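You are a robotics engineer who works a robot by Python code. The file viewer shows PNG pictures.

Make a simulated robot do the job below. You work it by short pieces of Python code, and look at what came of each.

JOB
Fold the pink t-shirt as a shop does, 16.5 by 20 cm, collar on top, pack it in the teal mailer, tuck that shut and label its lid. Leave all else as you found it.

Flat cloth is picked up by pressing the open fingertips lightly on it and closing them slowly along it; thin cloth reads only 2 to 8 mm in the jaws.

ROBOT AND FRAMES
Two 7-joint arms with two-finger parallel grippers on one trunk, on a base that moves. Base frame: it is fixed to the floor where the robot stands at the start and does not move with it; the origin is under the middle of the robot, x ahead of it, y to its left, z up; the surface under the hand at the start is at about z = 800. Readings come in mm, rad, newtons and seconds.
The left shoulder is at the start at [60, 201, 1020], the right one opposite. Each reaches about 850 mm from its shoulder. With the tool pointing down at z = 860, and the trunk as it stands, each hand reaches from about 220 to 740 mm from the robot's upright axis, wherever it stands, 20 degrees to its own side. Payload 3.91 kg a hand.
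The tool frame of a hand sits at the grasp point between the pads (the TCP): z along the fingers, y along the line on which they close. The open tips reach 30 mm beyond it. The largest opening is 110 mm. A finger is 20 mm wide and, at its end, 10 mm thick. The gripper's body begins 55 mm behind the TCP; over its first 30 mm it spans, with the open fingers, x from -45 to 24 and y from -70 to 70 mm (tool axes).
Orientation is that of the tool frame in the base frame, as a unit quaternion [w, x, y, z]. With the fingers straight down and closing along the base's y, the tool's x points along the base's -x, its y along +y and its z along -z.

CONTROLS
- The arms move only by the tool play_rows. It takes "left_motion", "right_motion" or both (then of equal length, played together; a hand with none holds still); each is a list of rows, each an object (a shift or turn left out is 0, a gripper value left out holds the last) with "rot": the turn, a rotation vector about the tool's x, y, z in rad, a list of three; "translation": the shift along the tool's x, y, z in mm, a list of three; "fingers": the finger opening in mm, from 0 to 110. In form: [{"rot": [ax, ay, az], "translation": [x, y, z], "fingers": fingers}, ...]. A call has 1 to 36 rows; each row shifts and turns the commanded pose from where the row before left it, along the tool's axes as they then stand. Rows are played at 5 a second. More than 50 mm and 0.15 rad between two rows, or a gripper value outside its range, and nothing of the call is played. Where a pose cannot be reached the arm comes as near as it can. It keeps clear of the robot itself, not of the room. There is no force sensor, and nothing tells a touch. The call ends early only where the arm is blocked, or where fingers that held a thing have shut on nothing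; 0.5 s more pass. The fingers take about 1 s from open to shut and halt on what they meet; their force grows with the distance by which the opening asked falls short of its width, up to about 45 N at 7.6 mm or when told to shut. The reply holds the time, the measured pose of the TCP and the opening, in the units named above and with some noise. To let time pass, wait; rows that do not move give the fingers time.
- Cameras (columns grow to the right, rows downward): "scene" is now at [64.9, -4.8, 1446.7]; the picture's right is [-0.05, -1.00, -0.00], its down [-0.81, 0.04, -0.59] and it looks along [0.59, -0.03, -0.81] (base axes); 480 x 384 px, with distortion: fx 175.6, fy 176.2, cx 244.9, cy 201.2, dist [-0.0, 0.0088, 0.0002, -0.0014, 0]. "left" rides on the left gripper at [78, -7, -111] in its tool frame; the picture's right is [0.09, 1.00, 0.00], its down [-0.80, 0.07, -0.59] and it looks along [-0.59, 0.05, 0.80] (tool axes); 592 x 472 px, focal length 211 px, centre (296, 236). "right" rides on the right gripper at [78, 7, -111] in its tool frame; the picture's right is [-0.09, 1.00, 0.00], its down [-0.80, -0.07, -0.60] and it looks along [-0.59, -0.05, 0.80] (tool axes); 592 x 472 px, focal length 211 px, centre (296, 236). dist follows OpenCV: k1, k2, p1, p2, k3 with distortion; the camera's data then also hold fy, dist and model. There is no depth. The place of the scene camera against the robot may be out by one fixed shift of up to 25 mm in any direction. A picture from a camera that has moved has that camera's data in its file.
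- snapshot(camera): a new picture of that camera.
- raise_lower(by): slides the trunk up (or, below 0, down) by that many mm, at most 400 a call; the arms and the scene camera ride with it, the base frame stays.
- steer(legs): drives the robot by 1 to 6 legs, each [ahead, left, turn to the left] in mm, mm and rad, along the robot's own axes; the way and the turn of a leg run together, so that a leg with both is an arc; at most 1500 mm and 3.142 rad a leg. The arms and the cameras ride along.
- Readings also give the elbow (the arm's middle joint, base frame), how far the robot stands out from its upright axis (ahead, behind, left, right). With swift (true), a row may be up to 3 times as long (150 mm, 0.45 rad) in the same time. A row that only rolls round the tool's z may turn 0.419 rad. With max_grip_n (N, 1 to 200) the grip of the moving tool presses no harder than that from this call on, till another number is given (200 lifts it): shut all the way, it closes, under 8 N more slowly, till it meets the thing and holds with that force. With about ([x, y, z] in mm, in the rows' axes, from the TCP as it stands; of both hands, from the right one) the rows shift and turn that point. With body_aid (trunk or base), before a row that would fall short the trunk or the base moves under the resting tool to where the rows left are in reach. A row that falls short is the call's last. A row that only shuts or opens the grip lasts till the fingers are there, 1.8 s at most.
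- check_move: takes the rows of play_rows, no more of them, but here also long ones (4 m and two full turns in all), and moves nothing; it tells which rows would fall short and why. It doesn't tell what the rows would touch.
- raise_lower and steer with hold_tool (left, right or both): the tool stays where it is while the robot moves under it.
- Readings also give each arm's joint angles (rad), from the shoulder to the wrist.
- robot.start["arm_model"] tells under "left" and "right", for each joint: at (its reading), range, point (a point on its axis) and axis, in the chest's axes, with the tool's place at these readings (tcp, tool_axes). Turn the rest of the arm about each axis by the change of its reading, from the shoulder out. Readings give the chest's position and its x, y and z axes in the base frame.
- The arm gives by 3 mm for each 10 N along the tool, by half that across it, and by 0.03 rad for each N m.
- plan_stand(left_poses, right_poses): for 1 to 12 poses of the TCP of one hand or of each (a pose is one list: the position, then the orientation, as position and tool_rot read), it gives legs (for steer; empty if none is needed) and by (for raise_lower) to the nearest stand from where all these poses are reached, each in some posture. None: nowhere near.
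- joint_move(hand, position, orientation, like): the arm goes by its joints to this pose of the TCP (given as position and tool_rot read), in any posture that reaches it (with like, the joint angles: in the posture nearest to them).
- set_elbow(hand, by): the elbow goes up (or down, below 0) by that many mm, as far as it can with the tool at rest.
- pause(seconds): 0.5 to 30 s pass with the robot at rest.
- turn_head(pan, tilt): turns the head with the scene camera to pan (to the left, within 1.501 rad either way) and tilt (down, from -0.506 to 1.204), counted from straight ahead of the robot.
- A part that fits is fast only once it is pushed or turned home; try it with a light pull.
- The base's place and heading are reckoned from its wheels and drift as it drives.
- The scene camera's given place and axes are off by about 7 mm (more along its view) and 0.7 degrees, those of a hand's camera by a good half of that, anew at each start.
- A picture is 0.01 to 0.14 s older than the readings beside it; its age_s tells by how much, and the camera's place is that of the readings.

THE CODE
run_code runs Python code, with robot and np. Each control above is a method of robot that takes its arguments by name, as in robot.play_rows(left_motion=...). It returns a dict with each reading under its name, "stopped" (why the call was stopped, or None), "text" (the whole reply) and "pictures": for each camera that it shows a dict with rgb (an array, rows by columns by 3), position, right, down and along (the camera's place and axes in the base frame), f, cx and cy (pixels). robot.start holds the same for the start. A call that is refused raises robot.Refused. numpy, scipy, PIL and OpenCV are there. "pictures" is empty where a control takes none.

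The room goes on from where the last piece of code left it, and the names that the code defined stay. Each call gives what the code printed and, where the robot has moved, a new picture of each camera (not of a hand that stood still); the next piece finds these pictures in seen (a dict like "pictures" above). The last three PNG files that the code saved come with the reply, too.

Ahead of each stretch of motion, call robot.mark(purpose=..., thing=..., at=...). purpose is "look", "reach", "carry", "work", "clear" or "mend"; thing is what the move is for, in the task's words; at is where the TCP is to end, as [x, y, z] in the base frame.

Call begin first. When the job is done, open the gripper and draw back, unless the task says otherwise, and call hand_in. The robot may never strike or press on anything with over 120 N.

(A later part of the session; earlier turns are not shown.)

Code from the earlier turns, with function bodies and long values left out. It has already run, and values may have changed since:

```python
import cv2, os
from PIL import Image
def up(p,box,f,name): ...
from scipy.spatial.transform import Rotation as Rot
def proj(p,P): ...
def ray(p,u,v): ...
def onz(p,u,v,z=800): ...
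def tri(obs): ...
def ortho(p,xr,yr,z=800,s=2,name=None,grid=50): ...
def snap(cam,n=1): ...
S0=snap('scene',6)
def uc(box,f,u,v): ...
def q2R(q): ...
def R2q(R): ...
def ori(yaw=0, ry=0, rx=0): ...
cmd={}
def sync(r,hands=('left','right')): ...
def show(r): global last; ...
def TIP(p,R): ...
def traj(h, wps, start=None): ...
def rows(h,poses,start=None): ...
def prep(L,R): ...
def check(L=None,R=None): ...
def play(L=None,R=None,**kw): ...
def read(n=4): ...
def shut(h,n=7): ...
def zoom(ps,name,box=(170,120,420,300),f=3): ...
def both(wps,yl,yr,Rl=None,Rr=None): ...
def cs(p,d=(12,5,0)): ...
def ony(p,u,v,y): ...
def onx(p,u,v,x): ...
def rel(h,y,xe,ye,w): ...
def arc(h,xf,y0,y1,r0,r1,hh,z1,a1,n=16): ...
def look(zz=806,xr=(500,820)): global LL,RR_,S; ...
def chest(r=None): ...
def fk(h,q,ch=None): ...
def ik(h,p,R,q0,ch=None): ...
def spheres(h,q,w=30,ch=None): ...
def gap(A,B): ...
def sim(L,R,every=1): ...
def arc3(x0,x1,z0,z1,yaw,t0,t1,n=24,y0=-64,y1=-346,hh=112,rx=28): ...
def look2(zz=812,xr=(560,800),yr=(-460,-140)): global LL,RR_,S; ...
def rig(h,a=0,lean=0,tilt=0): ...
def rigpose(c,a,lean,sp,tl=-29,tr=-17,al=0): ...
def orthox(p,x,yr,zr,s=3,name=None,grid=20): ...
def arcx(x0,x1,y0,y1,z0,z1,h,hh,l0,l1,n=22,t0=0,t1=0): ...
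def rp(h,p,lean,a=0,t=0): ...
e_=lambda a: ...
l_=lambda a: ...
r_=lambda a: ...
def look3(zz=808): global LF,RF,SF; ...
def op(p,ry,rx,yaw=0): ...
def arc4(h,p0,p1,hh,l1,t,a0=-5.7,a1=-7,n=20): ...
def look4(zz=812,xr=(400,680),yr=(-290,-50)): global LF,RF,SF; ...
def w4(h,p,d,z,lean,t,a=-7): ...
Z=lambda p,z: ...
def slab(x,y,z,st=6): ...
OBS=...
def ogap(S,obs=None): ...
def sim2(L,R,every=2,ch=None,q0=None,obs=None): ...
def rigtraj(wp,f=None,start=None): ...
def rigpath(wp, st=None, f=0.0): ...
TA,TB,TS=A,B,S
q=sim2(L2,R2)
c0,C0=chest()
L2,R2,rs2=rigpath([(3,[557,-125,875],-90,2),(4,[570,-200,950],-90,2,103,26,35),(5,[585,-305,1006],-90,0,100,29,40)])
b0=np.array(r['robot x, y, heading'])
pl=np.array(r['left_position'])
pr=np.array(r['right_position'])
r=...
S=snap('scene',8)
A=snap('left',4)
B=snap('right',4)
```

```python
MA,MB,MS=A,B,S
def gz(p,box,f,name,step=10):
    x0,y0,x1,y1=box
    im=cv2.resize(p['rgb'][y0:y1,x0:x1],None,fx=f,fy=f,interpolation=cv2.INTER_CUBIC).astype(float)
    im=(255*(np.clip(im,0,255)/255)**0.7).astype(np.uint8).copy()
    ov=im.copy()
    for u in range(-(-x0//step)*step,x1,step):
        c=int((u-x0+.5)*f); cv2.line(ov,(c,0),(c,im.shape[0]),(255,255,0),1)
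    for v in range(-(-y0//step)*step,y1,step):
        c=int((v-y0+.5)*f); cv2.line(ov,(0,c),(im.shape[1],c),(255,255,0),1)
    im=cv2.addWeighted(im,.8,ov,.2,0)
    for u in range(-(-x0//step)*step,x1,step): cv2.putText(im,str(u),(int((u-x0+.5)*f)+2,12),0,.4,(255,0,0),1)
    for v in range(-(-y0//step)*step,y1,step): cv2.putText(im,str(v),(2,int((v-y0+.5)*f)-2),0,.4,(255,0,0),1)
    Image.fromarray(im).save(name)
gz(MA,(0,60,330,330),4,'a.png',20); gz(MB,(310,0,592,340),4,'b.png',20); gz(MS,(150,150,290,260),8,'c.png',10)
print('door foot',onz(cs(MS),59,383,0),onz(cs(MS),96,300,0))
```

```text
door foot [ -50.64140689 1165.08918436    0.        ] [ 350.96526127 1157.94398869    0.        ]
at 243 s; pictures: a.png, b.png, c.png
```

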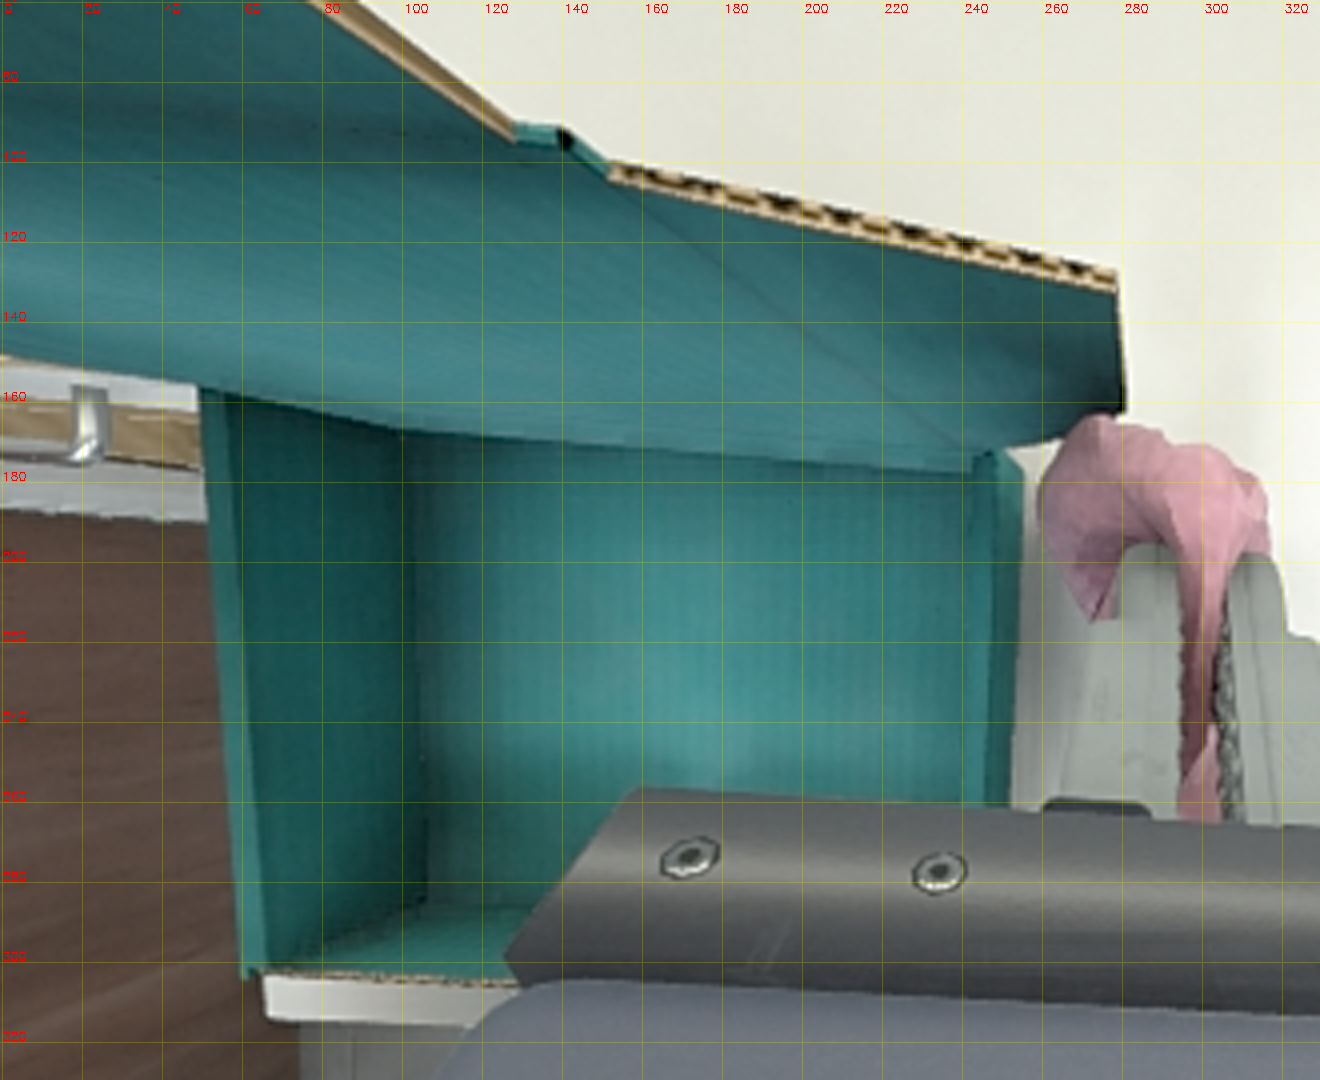

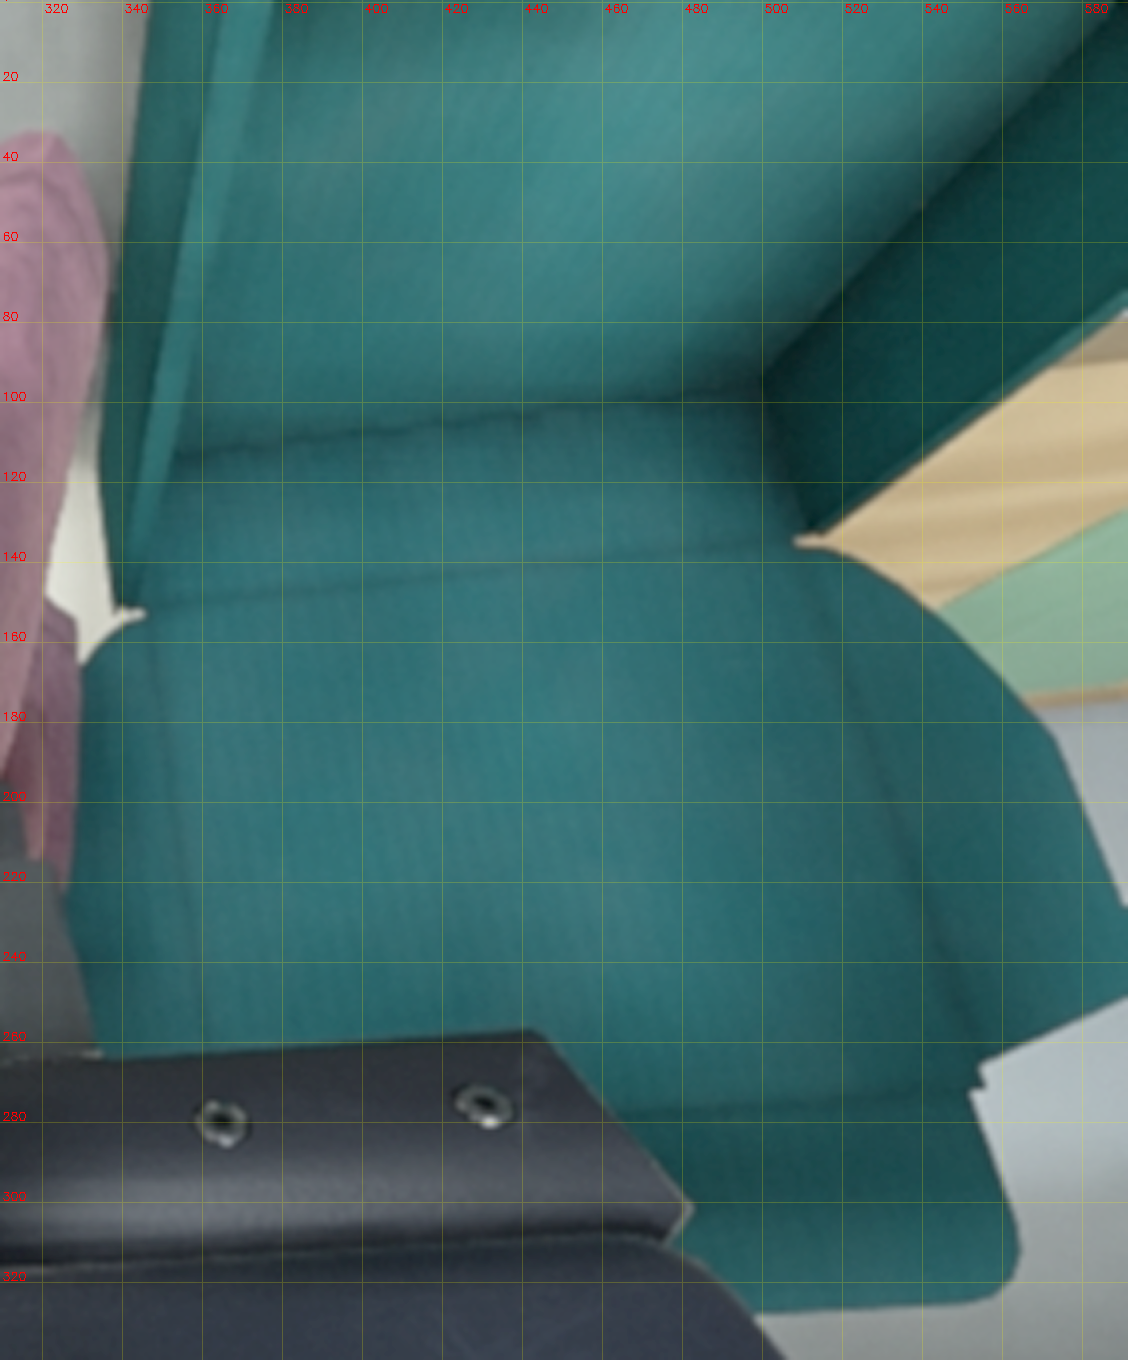

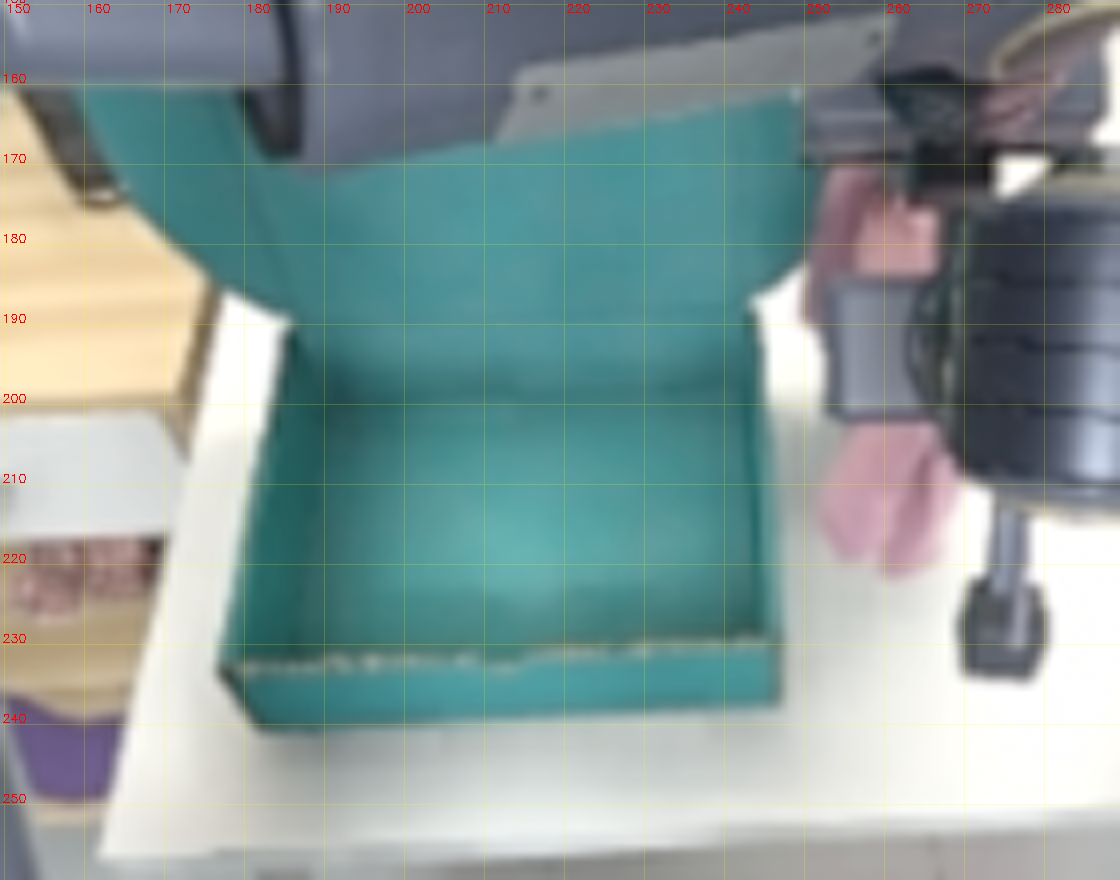

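```python
np.set_printoptions(suppress=True,precision=1)
Sx=cs(MS)
print('R back top outer',tri([(MA,248,172),(MB,338.5,152)]))
print('L back top outer',tri([(MA,49.5,156),(MB,515,133.5)]))
print('R back bottom outer',tri([(MA,255,178),(MB,333.8,116)]))
print('L back floor inner',tri([(MA,103,167.5),(MB,500,96)]))
print('L front top outer',onz(MA,60,304,867),tri([(MA,60,304),(Sx,177,233.5)]))
print('L front floor inner',onz(MA,106,285,803))
print('front top edge',onz(MA,66,302.5,865),onz(MA,128,305.5,865))
print('left wall inner top',onz(MA,55.5,158,867),onz(MA,65.5,300,867))
print('right wall top',onz(MA,243,174,867),onz(MA,241,259,867),onz(MA,248,174,867),onz(MA,246.5,259,867))
print('scene',[onz(Sx,u,v,z) for u,v,z in[(177,233.5,867),(247,229.5,867),(182,240.5,800),(247,237.5,800),(185.5,189.5,867),(243.5,187.5,867)]])
for nm,u,v in[('lid top R',141,96),('wing top in',152,105),('wing top out',278,132),('wing low out',280.5,162)]:
    print(nm,[onz(MA,u,v,z) for z in (1066,1060,1050,930)])
for nm,u,v in[('lid top L',555.5,271.5),('flap base L',552,272.5),('lwing top in',554,265.5),('lwing out low',573,183),('lwing out hi',590,226),('flap top',540,325.5),('hinge L',508,135),('hinge R',346,153)]:
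    print(nm,[onx(MB,u,v,x) for x in (615,622,630)])
print(MA['position'],MB['position'])
```

```text
R back top outer (array([623.2,  75.4, 861.8]), [array([-0., -0.]), array([ 0., -0.])])
L back top outer (array([621. , 338.8, 859.8]), [array([ 0.1, -0. ]), array([0.1, 0. ])])
R back bottom outer (array([624.4,  75.5, 792.6]), [array([ 0.2, -0. ]), array([ 0.2, -0. ])])
L back floor inner (array([619.1, 331. , 790.9]), [array([-2.4,  0.1]), array([-2.3, -0.3])])
L front top outer [415.9 330.6 867. ] (array([415.2, 331.5, 865.7]), [array([0.4, 0. ]), array([-0.1, -0.1])])
L front floor inner [420.8 319.2 803. ]
front top edge [417.6 324.3 865. ] [418.1 238.4 865. ]
left wall inner top [618.2 324.2 867. ] [422.4 322.8 867. ]
right wall top [619.2  81.1 867. ] [499.6  78.2 867. ] [619.8  74.3 867. ] [500.2  70.3 867. ]
scene [array([414.3, 330.6, 867. ]), array([418.5,  78.6, 867. ]), array([416.7, 332.5, 800. ]), array([417.4,  78. , 800. ]), array([619.1, 331.5, 867. ]), array([619. ,  83.2, 867. ])]
lid top R [array([ 621.4,   85.4, 1066. ]), array([ 624. ,   89.3, 1060. ]), array([ 628.2,   95.9, 1050. ]), array([678.6, 174. , 930. ])]
wing top in [array([ 618.2,   80.8, 1066. ]), array([ 620.6,   84.4, 1060. ]), array([ 624.5,   90.5, 1050. ]), array([671.1, 163.3, 930. ])]
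wing top out [array([ 612.3,   24.8, 1066. ]), array([ 614.3,   25.2, 1060. ]), array([ 617.6,   25.8, 1050. ]), array([657.4,  33.3, 930. ])]
wing low out [array([ 599.1,   22.7, 1066. ]), array([ 600.4,   23. , 1060. ]), array([ 602.4,   23.4, 1050. ]), array([626.8,  28.4, 930. ])]
lid top L [array([ 615. ,  322.3, 1064.5]), array([ 622. ,  329.7, 1064.5]), array([ 630. ,  338.2, 1064.5])]
flap base L [array([ 615. ,  317.9, 1065.5]), array([ 622. ,  325.2, 1065.5]), array([ 630. ,  333.5, 1065.5])]
lwing top in [array([ 615. ,  323. , 1057.1]), array([ 622. ,  330.4, 1056.9]), array([ 630. ,  338.9, 1056.7])]
lwing out low [array([615. , 382.8, 948.8]), array([622. , 391.7, 946. ]), array([630. , 401.8, 942.8])]
lwing out hi [array([ 615. ,  382.3, 1009.9]), array([ 622. ,  391.2, 1008.6]), array([ 630. ,  401.3, 1007.1])]
flap top [array([ 615. ,  284.8, 1125.8]), array([ 622. ,  291.3, 1127.2]), array([ 630. ,  298.7, 1128.9])]
hinge L [array([615. , 322. , 865.4]), array([622. , 329.3, 860.6]), array([630. , 337.8, 855. ])]
hinge R [array([615. ,  84.9, 870.3]), array([622. ,  86.6, 865.6]), array([630. ,  88.4, 860.2])]
[ 578.2   18.4 1168.9] [ 326.1   17.1 1065.6]
at 243 s; pictures: none, as the robot has not moved
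```

```python
rigst=list(rs2); rigst[0]+=-57.35; rigst[1]+=314.7; rigst[3]+=0.2
l,rr=rigpose(rigst[:3],*rigst[3:]); print(l[0]-cmd['left'][0],rr[0]-cmd['right'][0])
for k in OBS: OBS[k]=OBS[k]+np.array([-2,-2,0])
L3,R3,rs3=rigpath([(3,[529,58,1003],-90,0),(3,[531,120,978],-90,0),(3,[532,180,940],-90,0),(3,[532,232,900],-90,0),(3,[532,264,857],-90,0),(3,[532,274,829],-90,0)])
c=check(L3,R3); sim2(L3,R3,every=3)
if 'every row is in reach' in c['text']:
    robot.mark(purpose='carry',thing='pink t-shirt',at=[float(v) for v in L3[-1][0]])
    r=play(L3,R3); rigst=rs3
    S=snap('scene',8); A=snap('left',4); B=snap('right',4)
    Image.fromarray(cv2.resize(S['rgb'][130:280,140:320],None,fx=6,fy=6,interpolation=cv2.INTER_CUBIC)).save('a.png')
    Image.fromarray(cv2.resize(A['rgb'],None,fx=2,fy=2,interpolation=cv2.INTER_CUBIC)).save('b.png')
    Image.fromarray(cv2.resize(B['rgb'],None,fx=2,fy=2,interpolation=cv2.INTER_CUBIC)).save('c.png')
```

```text
[-0.4  0.  -0.6] [-0.5  0.3 -0.3]
left 18 rows; max step 24.2 0.002
right 18 rows; max step 24.2 0.005
every row is in reach
0 (18, 'wrist', 'body') L (35, 'finger', 'rwing') R (136, 'finger', 'rwing') err 0.0 0.0 q4-7 [ 1.4 -1.1  1.2 -1.9] [ 2.2 -1.3  0.9  1.5]
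3 (18, 'wrist', 'body') L (33, 'finger', 'lid') R (129, 'finger', 'rwall') err 0.0 0.0 q4-7 [ 1.6 -1.1  1.1 -1.9] [ 2.1 -1.4  1.   1.7]
6 (18, 'wrist', 'body') L (16, 'cam', 'lid') R (106, 'finger', 'rwall') err 0.0 0.0 q4-7 [ 1.7 -1.1  0.9 -1.9] [ 2.  -1.5  1.1  1.8]
9 (18, 'wrist', 'body') L (13, 'cam', 'lid') R (78, 'finger', 'front') err 0.0 0.0 q4-7 [ 1.9 -1.2  0.8 -2. ] [ 1.9 -1.6  1.2  2. ]
12 (18, 'wrist', 'body') L (13, 'cam', 'lid') R (51, 'finger', 'front') err 0.0 0.0 q4-7 [ 1.9 -1.3  0.6 -1.9] [ 1.8 -1.6  1.2  2. ]
15 (18, 'wrist', 'body') L (13, 'cam', 'lid') R (25, 'finger', 'front') err 0.0 0.0 q4-7 [ 2.  -1.5  0.5 -1.8] [ 1.7 -1.7  1.2  2.1]
17 (18, 'wrist', 'body') L (13, 'cam', 'lid') R (14, 'finger', 'front') err 0.0 0.0 q4-7 [ 2.  -1.6  0.5 -1.8] [ 1.7 -1.7  1.2  2.1]
t 247.9 stopped None base [47.7, 98.3, 0.002] chest z 1019.8
  left [566.6 275.9 855.4] err [-0.9  1.9  0.2] [-0. -0. -0.] w 6.8 elb [310.0, 426.0, 1261.0] q [0.168, 0.651, 0.318, 1.976, -1.59, 0.506, -1.752]
  right [462.2 275.2 852.4] err [-0.5  1.2  0.4] [ 0. -0. -0.] w 8.0 elb [367.0, 28.0, 1197.0] q [-0.614, 1.203, 0.539, 1.676, -1.717, 1.189, 2.117]
   ["left joints allow a turn about the tool's z of: [1.222, -4.712]", "right joints allow a turn about the tool's z of: [0.873, -2.618]"]
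at 255 s; pictures: scene, right, left, a.png, b.png, c.png
```

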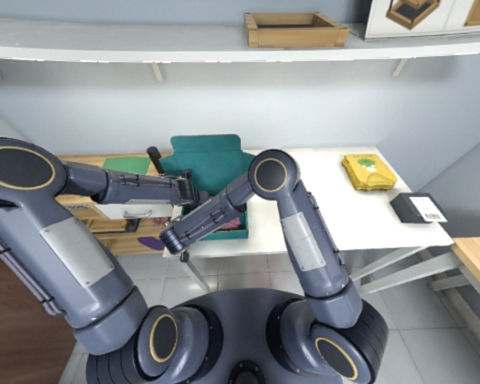

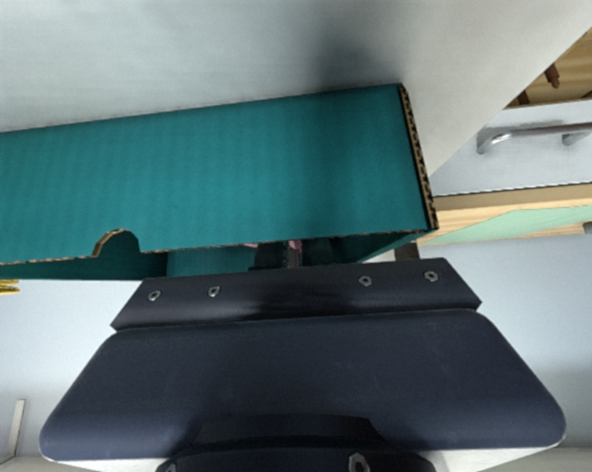

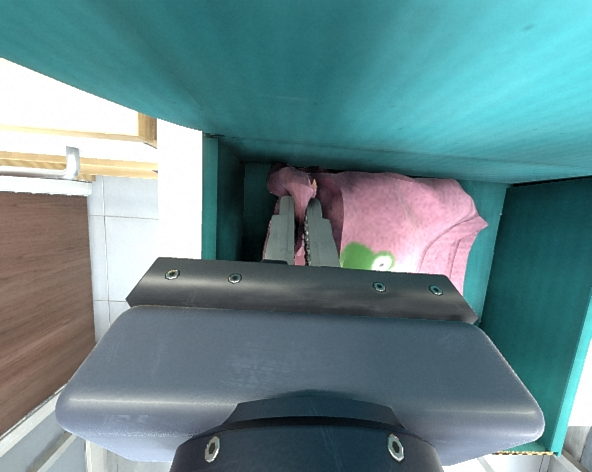

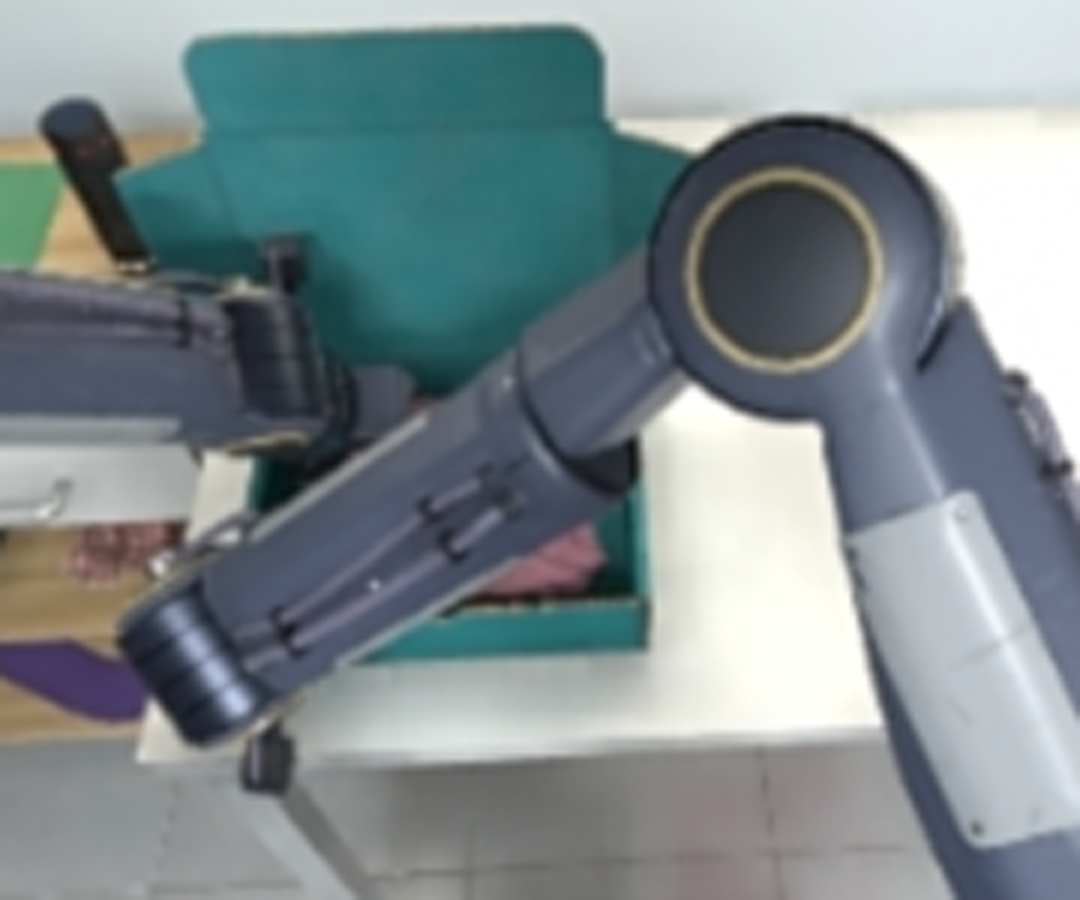

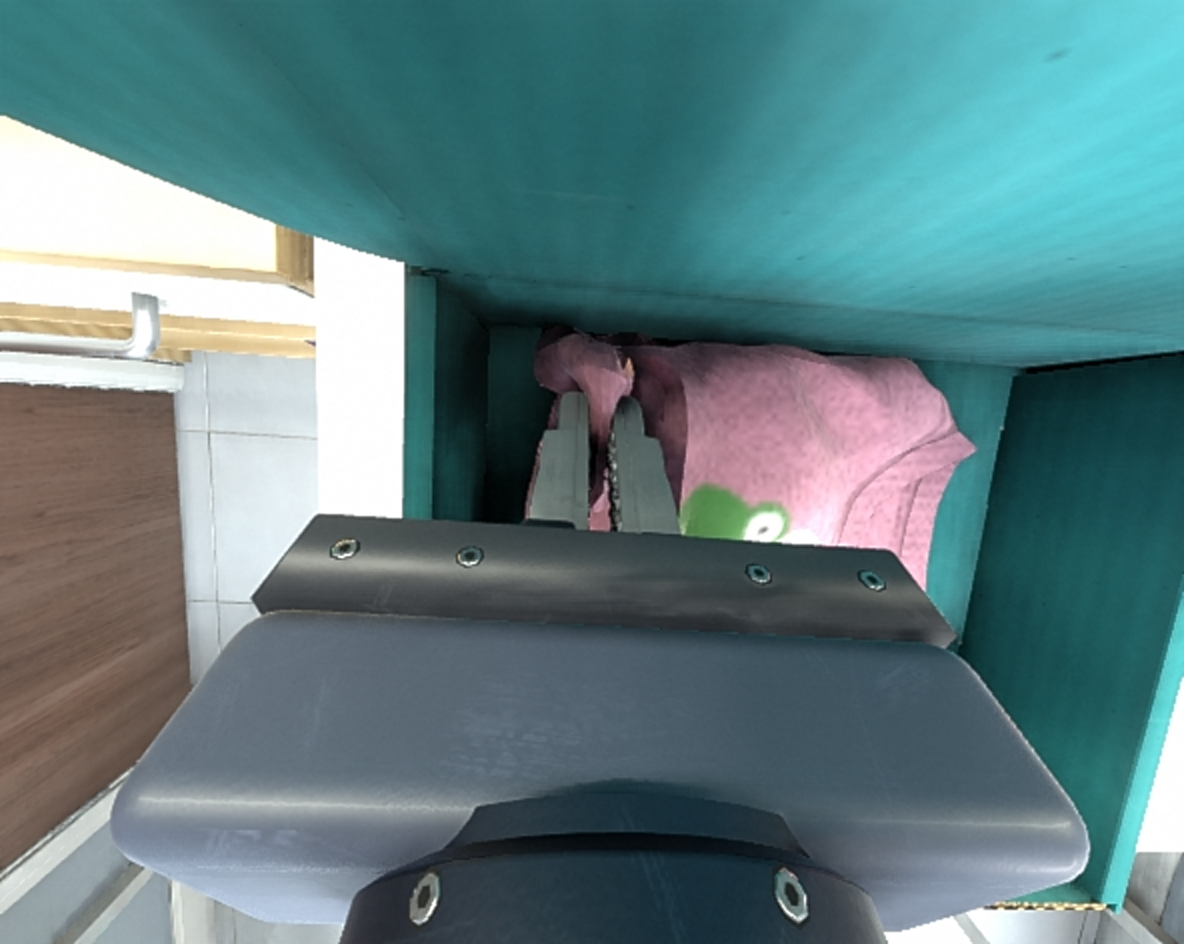

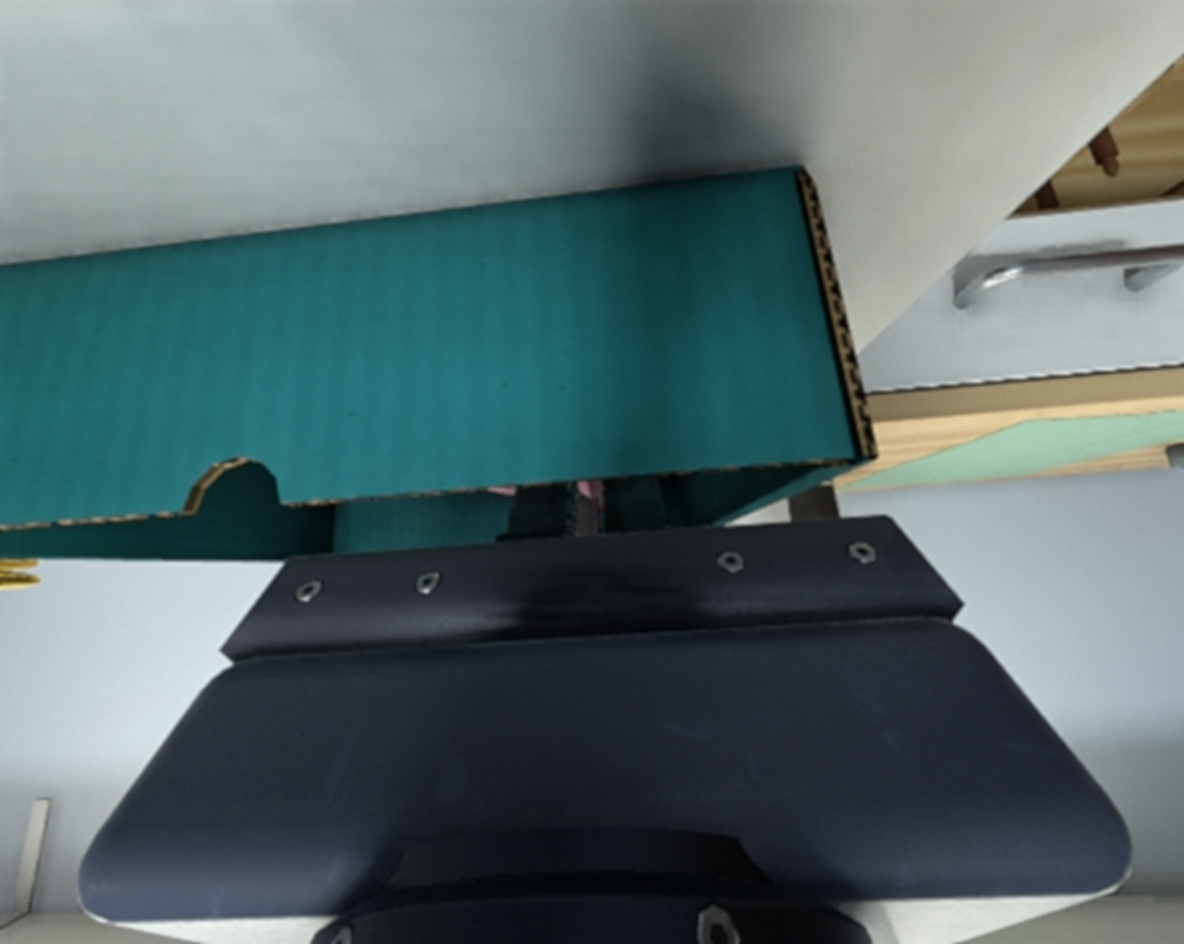

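```python
PA,PB,PS=A,B,S
ortho(PA,(400,650),(60,350),s=4,name='a.png',z=818,grid=20)
gz(PA,(190,120,400,280),6,'b.png',20)
print('left wall top inner',onz(PA,218,139,867),onz(PA,215.5,258,867),'outer',onz(PA,202.5,132,867))
print('right front top',onz(PA,559,455,867),onz(PA,550,454,867))
print('floor corners',onz(PA,244,163,803),onz(PA,508,186,803),onz(PA,480,321,803))
print('front wall from right cam',onz(PB,402,83,800),onz(PB,0,133,800),onx(PB,438,229,416),onx(PB,142,252,416),onx(PB,92,258,416),onx(PB,120,230,416))
```

```text
left wall top inner [616.4 323.1 867. ] [549.5 322.8 867. ] outer [619.3 331.5 867. ]
right front top [415.9  69.6 867. ] [416.7  77.  867. ]
floor corners [616.7 321.4 803. ] [616.6  82.6 803. ] [484.9  83.6 803. ]
front wall from right cam [411.  329.6 800. ] [416.  122.8 800. ] [416.  334.7 868.1] [416.  210.  869.5] [416.  187.2 870.7] [416.  198.4 858.8]
at 255 s; pictures: a.png, b.png
```

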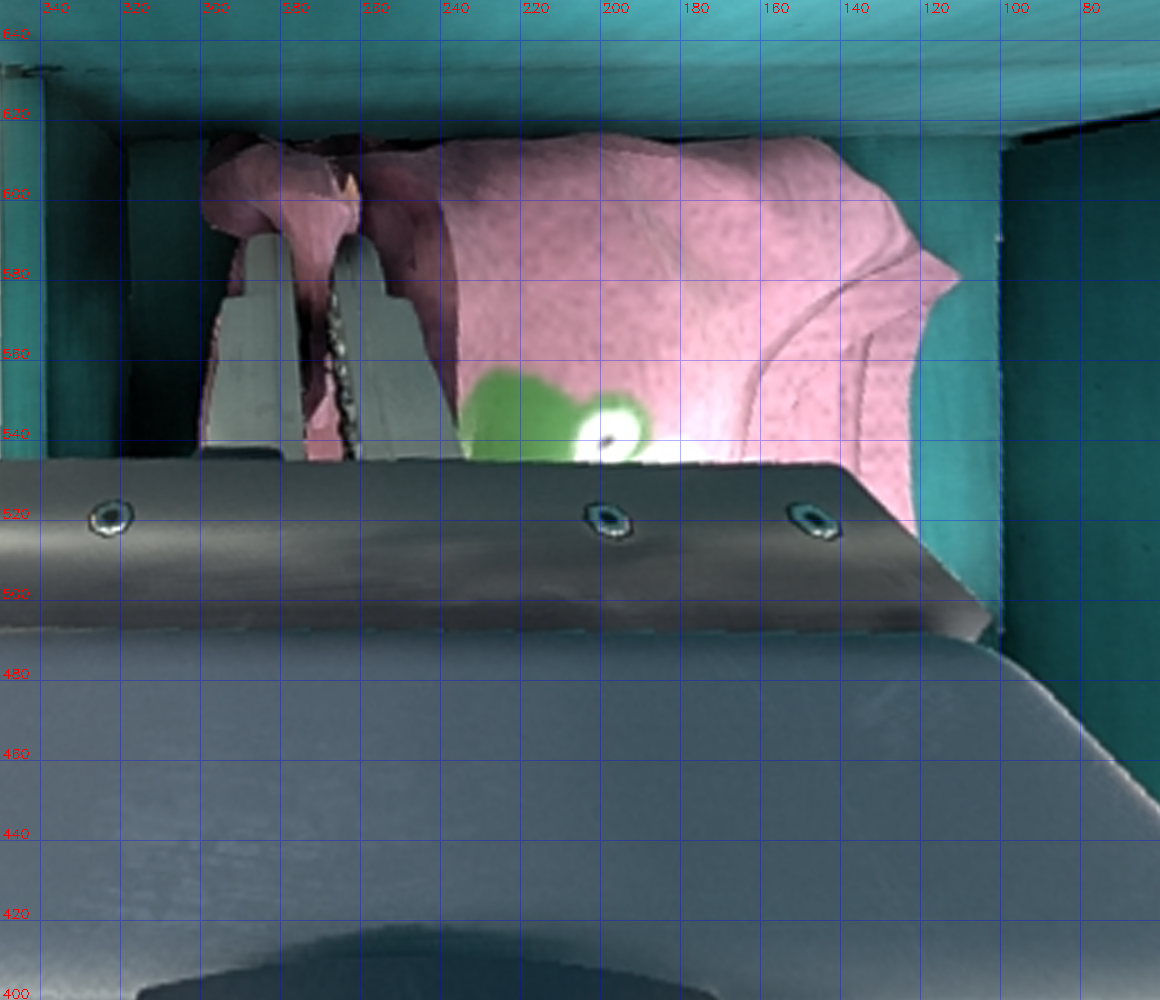

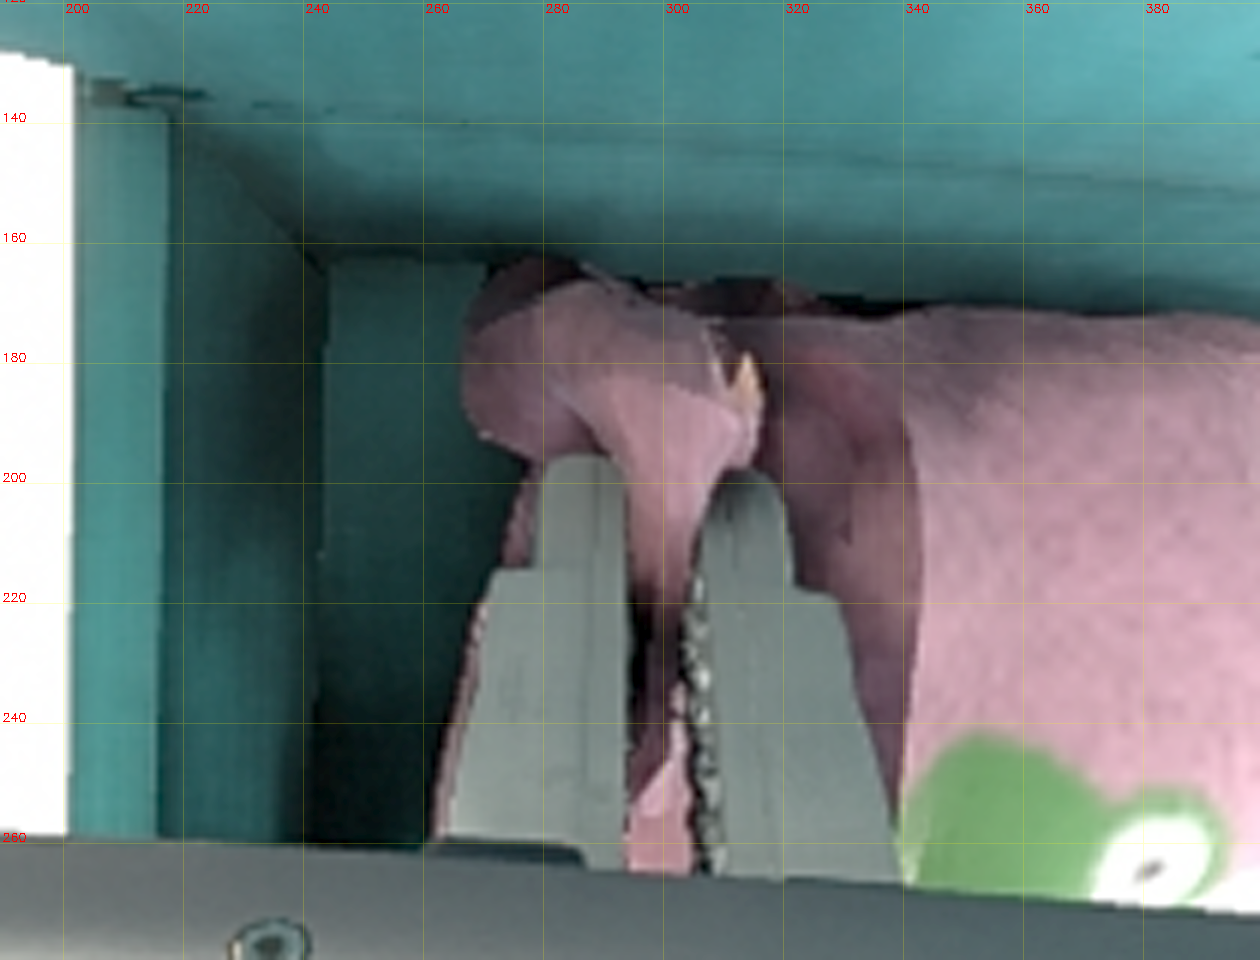

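```python
gz(PS,(90,125,200,230),9,'a.png',10)
gz(PB,(380,160,592,270),5,'b.png',20)
gz(S0,(60,125,200,230),7,'c.png',10)
print(S0['position'],PS['position'],PB['position'])
```

```text
[  64.9   -4.8 1446.7] [ 114.3   96.5 1446.3] [329.8 281.9 887.4]
at 255 s; pictures: a.png, b.png, c.png
```

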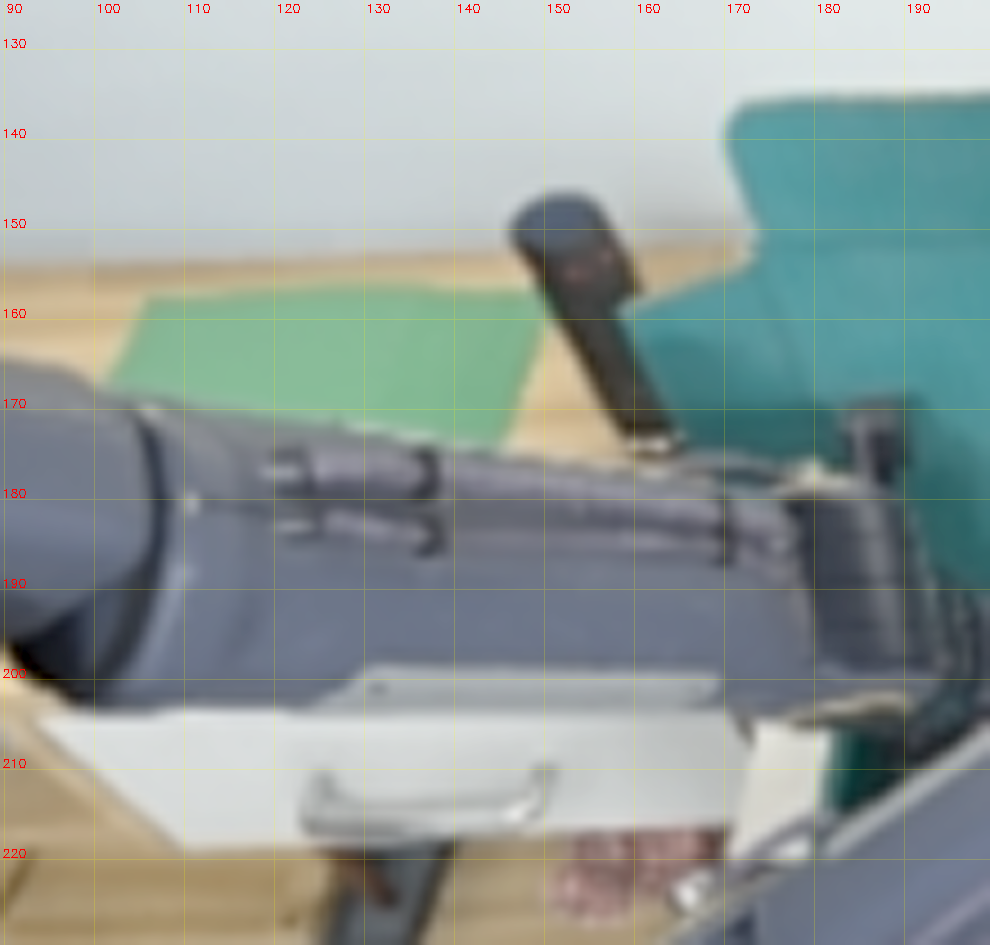

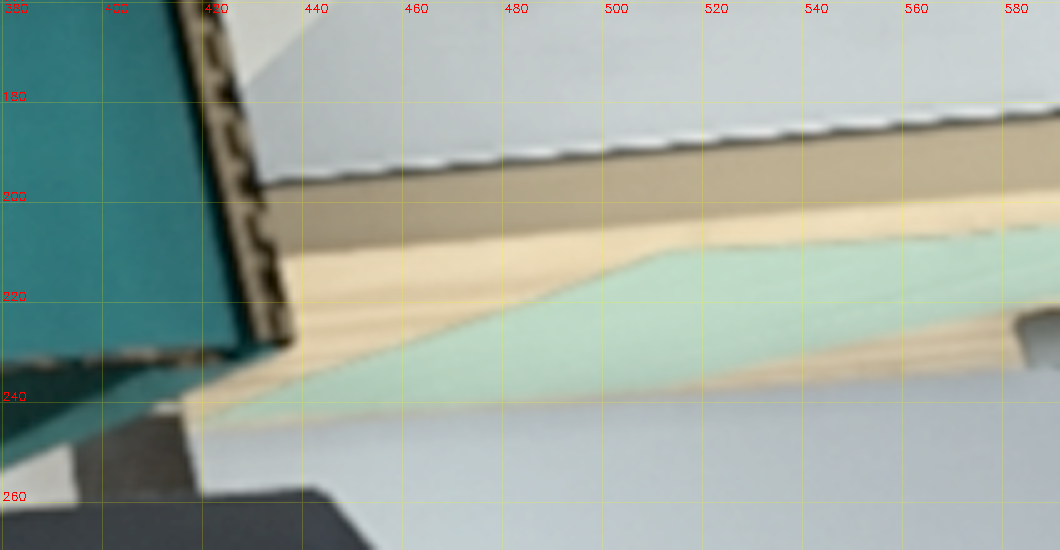

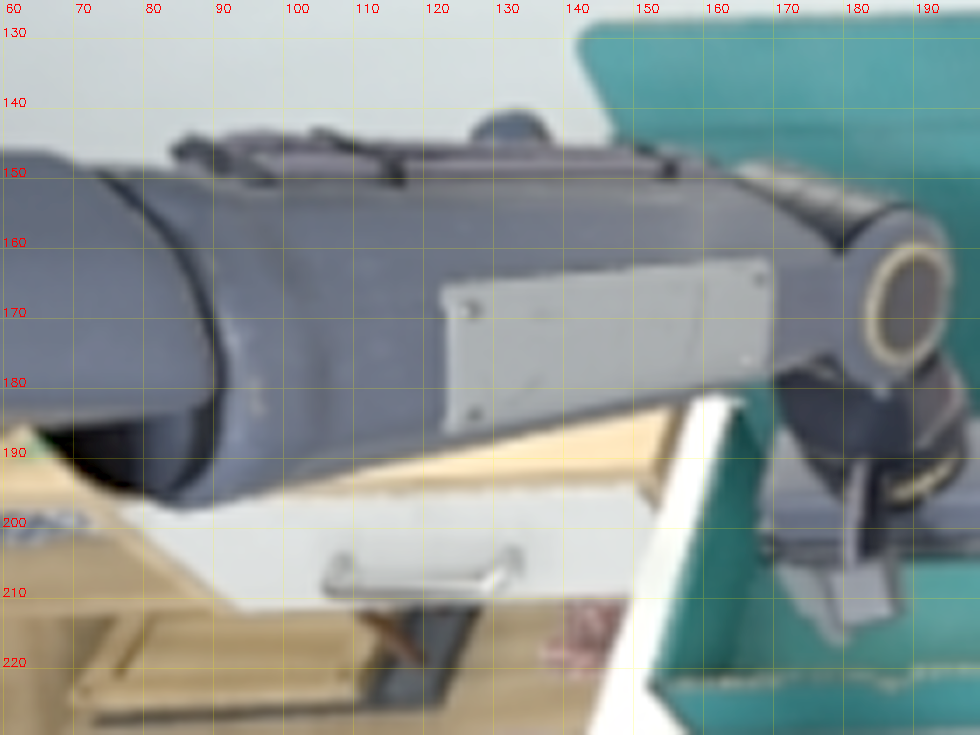

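```python
X,_=tri([(cs(PS),161.5,173),(PB,405,243)]); print('foot',X,_)
print('top',onx(cs(PS),152,150,X[0]))
# hand frames for caging the wings
def frame(zd,xd):
    z=np.array(zd,float);z/=np.linalg.norm(z);x=np.array(xd,float);x-=z*(x@z);x/=np.linalg.norm(x)
    return Rot.from_matrix(np.array([x,np.cross(z,x),z]).T)
FX,FYR,FYL=619.,85.,322.
def wingpose(h,phi,al,w,beta=40,z=975,rt=30,back=0,dx=0):
    # outer finger's inner face lies on the wing's outer face; al = hand yaw from the lid's plane
    sg=1 if h=='right' else -1; F=np.array([FX+dx,FYR if h=='right' else FYL])
    ph,a=np.radians([phi,al])
    u=np.array([-np.sin(ph),-sg*np.cos(ph)]); n=np.array([np.cos(ph),-sg*np.sin(ph)])
    d=np.array([np.sin(a),sg*np.cos(a)]); e=np.array([np.cos(a),-sg*np.sin(a)])
    tip=F+u*60+n*1.5+d*(60-rt) if al>=phi else F+u*rt+n*1.5
    c=tip-e*w/2-d*back; b=np.radians(beta)
    R_=frame([d[0]*np.cos(b),d[1]*np.cos(b),-np.sin(b)],[0,0,-1 if h=='right' else 1])
    return [TIP([c[0],c[1],z+back*np.tan(b)],R_),R_,w]
for beta in (35,50):
    print('beta',beta)
    seq=[(5,15,30,45),(5,20,22,0),(10,40,20,0),(30,62,20,0),(55,86,20,0),(90,86,20,0),(118,86,22,0)]
    Lq=[wingpose('left',p,a,w,beta,back=b) for p,a,w,b in seq]; Rq=[wingpose('right',p,a,w,beta,back=b) for p,a,w,b in seq]
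    Lt=traj('left',[(6,[560,290,1010],None,25),(12,*Lq[0])]+[(3,*v) for v in Lq[1:]]); Rt=traj('right',[(6,[450,250,1000],None,25),(12,*Rq[0])]+[(3,*v) for v in Rq[1:]])
    sim2(Lt,Rt,every=3)
```

```text
foot [779.4 488.1 812.3] [array([ 0.6, -0.1]), array([1.6, 0. ])]
top [779.4 479.3 951.6]
beta 35
0 (22, 'wrist', 'body') L (15, 'cam', 'lid') R (29, 'finger', 'lwall') err 0.0 0.0 q4-7 [ 2.  -1.4  0.5 -1.9] [ 1.7 -1.7  1.2  2.1]
3 (25, 'fore', 'fore') L (19, 'cam', 'lid') R (90, 'finger', 'front') err 0.0 0.0 q4-7 [ 1.9 -1.   0.7 -2.3] [ 1.7 -1.5  1.3  1.9]
6 (28, 'wrist', 'body') L (35, 'cam', 'lid') R (120, 'finger', 'front') err 0.0 0.0 q4-7 [ 1.9 -0.8  0.7 -2.6] [ 1.8 -1.5  1.2  1.8]
9 (89, 'body', 'body') L (25, 'finger', 'lwing') R (107, 'finger', 'lid') err 0.0 0.0 q4-7 [ 1.8 -0.9  0.7 -3. ] [ 2.  -1.6  0.8  1.5]
12 (226, 'finger', 'finger') L (16, 'finger', 'lwing') R (58, 'finger', 'rwing') err 0.28 0.0 q4-7 [ 1.7 -1.6  1.7 -3. ] [ 2.  -1.2  0.4  0.5]
15 (279, 'upper', 'upper') L (24, 'finger', 'lwing') R (16, 'finger', 'rwing') err 0.74 0.0 q4-7 [ 1.4 -1.6  1.9 -3. ] [ 1.8 -0.9  0.8 -0.4]
18 (279, 'upper', 'upper') L (13, 'finger', 'lwing') R (6, 'finger', 'rwing') err 0.96 0.0 q4-7 [ 1.3 -1.6  2.  -3. ] [ 1.6 -0.8  1.  -0.7]
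21 (269, 'finger', 'finger') L (-7, 'finger', 'lwing') R (-6, 'finger', 'rwing') err 0.79 0.0 q4-7 [ 1.5 -1.6  1.7 -3. ] [ 1.7 -1.   0.7 -0.4]
24 (264, 'finger', 'finger') L (-6, 'finger', 'lwing') R (-6, 'finger', 'rwing') err 0.38 0.0 q4-7 [ 1.7 -1.6  1.3 -3. ] [ 1.9 -1.3  0.2  0.4]
27 (213, 'body', 'body') L (2, 'finger', 'lwing') R (2, 'finger', 'rwing') err 0.0 0.0 q4-7 [ 2.  -1.9  1.1 -2.7] [ 2.  -2.1  0.6  1.6]
30 (137, 'body', 'body') L (20, 'finger', 'lwing') R (20, 'finger', 'rwing') err 0.0 0.0 q4-7 [ 2.1 -2.2  1.3 -2.2] [ 2.  -2.   1.   1.8]
33 (80, 'body', 'body') L (27, 'finger', 'lid') R (27, 'finger', 'lid') err 0.0 0.0 q4-7 [ 2.2 -2.2  1.4 -2.1] [ 2.  -2.   1.1  1.8]
35 (62, 'body', 'body') L (24, 'finger', 'lid') R (24, 'finger', 'lid') err 0.0 0.0 q4-7 [ 2.2 -2.2  1.4 -2.1] [ 2.  -2.   1.1  1.8]
beta 50
0 (22, 'wrist', 'body') L (15, 'cam', 'lid') R (29, 'finger', 'lwall') err 0.0 0.0 q4-7 [ 2.  -1.4  0.5 -1.9] [ 1.7 -1.7  1.2  2.1]
3 (26, 'fore', 'fore') L (19, 'cam', 'lid') R (87, 'finger', 'front') err 0.0 0.0 q4-7 [ 1.9 -1.   0.7 -2.3] [ 1.7 -1.5  1.3  1.9]
6 (28, 'wrist', 'body') L (35, 'cam', 'lid') R (123, 'finger', 'front') err 0.0 0.0 q4-7 [ 1.8 -0.8  0.7 -2.6] [ 1.8 -1.5  1.2  1.7]
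9 (78, 'body', 'body') L (26, 'finger', 'lwing') R (108, 'finger', 'lid') err 0.0 0.0 q4-7 [ 1.8 -0.9  0.9 -3. ] [ 1.9 -1.4  0.9  1.3]
12 (221, 'body', 'body') L (17, 'finger', 'lwing') R (58, 'finger', 'lid') err 0.25 0.0 q4-7 [ 1.6 -1.6  1.8 -3. ] [ 1.9 -1.   0.7  0.4]
15 (279, 'upper', 'upper') L (24, 'finger', 'lwing') R (15, 'finger', 'rwing') err 0.7 0.0 q4-7 [ 1.3 -1.6  2.  -3. ] [ 1.6 -0.8  1.  -0.3]
18 (279, 'upper', 'upper') L (11, 'finger', 'lwing') R (4, 'finger', 'rwing') err 0.93 0.0 q4-7 [ 1.2 -1.6  2.  -3. ] [ 1.5 -0.8  1.1 -0.6]
21 (264, 'finger', 'finger') L (-7, 'finger', 'lwing') R (-7, 'finger', 'rwing') err 0.73 0.0 q4-7 [ 1.4 -1.6  1.8 -3. ] [ 1.6 -0.9  0.9 -0.4]
24 (253, 'body', 'body') L (-7, 'finger', 'lwing') R (-7, 'finger', 'rwing') err 0.31 0.0 q4-7 [ 1.6 -1.6  1.5 -3. ] [ 1.7 -1.1  0.7  0.2]
27 (199, 'body', 'body') L (0, 'finger', 'lwing') R (0, 'finger', 'rwing') err 0.0 0.0 q4-7 [ 1.8 -1.7  1.4 -2.7] [ 1.8 -1.4  0.7  1. ]
30 (134, 'body', 'body') L (19, 'finger', 'lwing') R (18, 'finger', 'rwing') err 0.0 0.0 q4-7 [ 2.  -1.9  1.5 -2.3] [ 1.8 -1.5  0.9  1.4]
33 (77, 'body', 'body') L (25, 'finger', 'lid') R (25, 'finger', 'lid') err 0.0 0.0 q4-7 [ 2.  -1.9  1.5 -2.2] [ 1.8 -1.5  1.   1.5]
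35 (60, 'body', 'body') L (22, 'finger', 'lid') R (22, 'finger', 'lid') err 0.0 0.0 q4-7 [ 2.  -1.9  1.5 -2.2] [ 1.8 -1.5  1.   1.5]
at 255 s; pictures: none, as the robot has not moved
```

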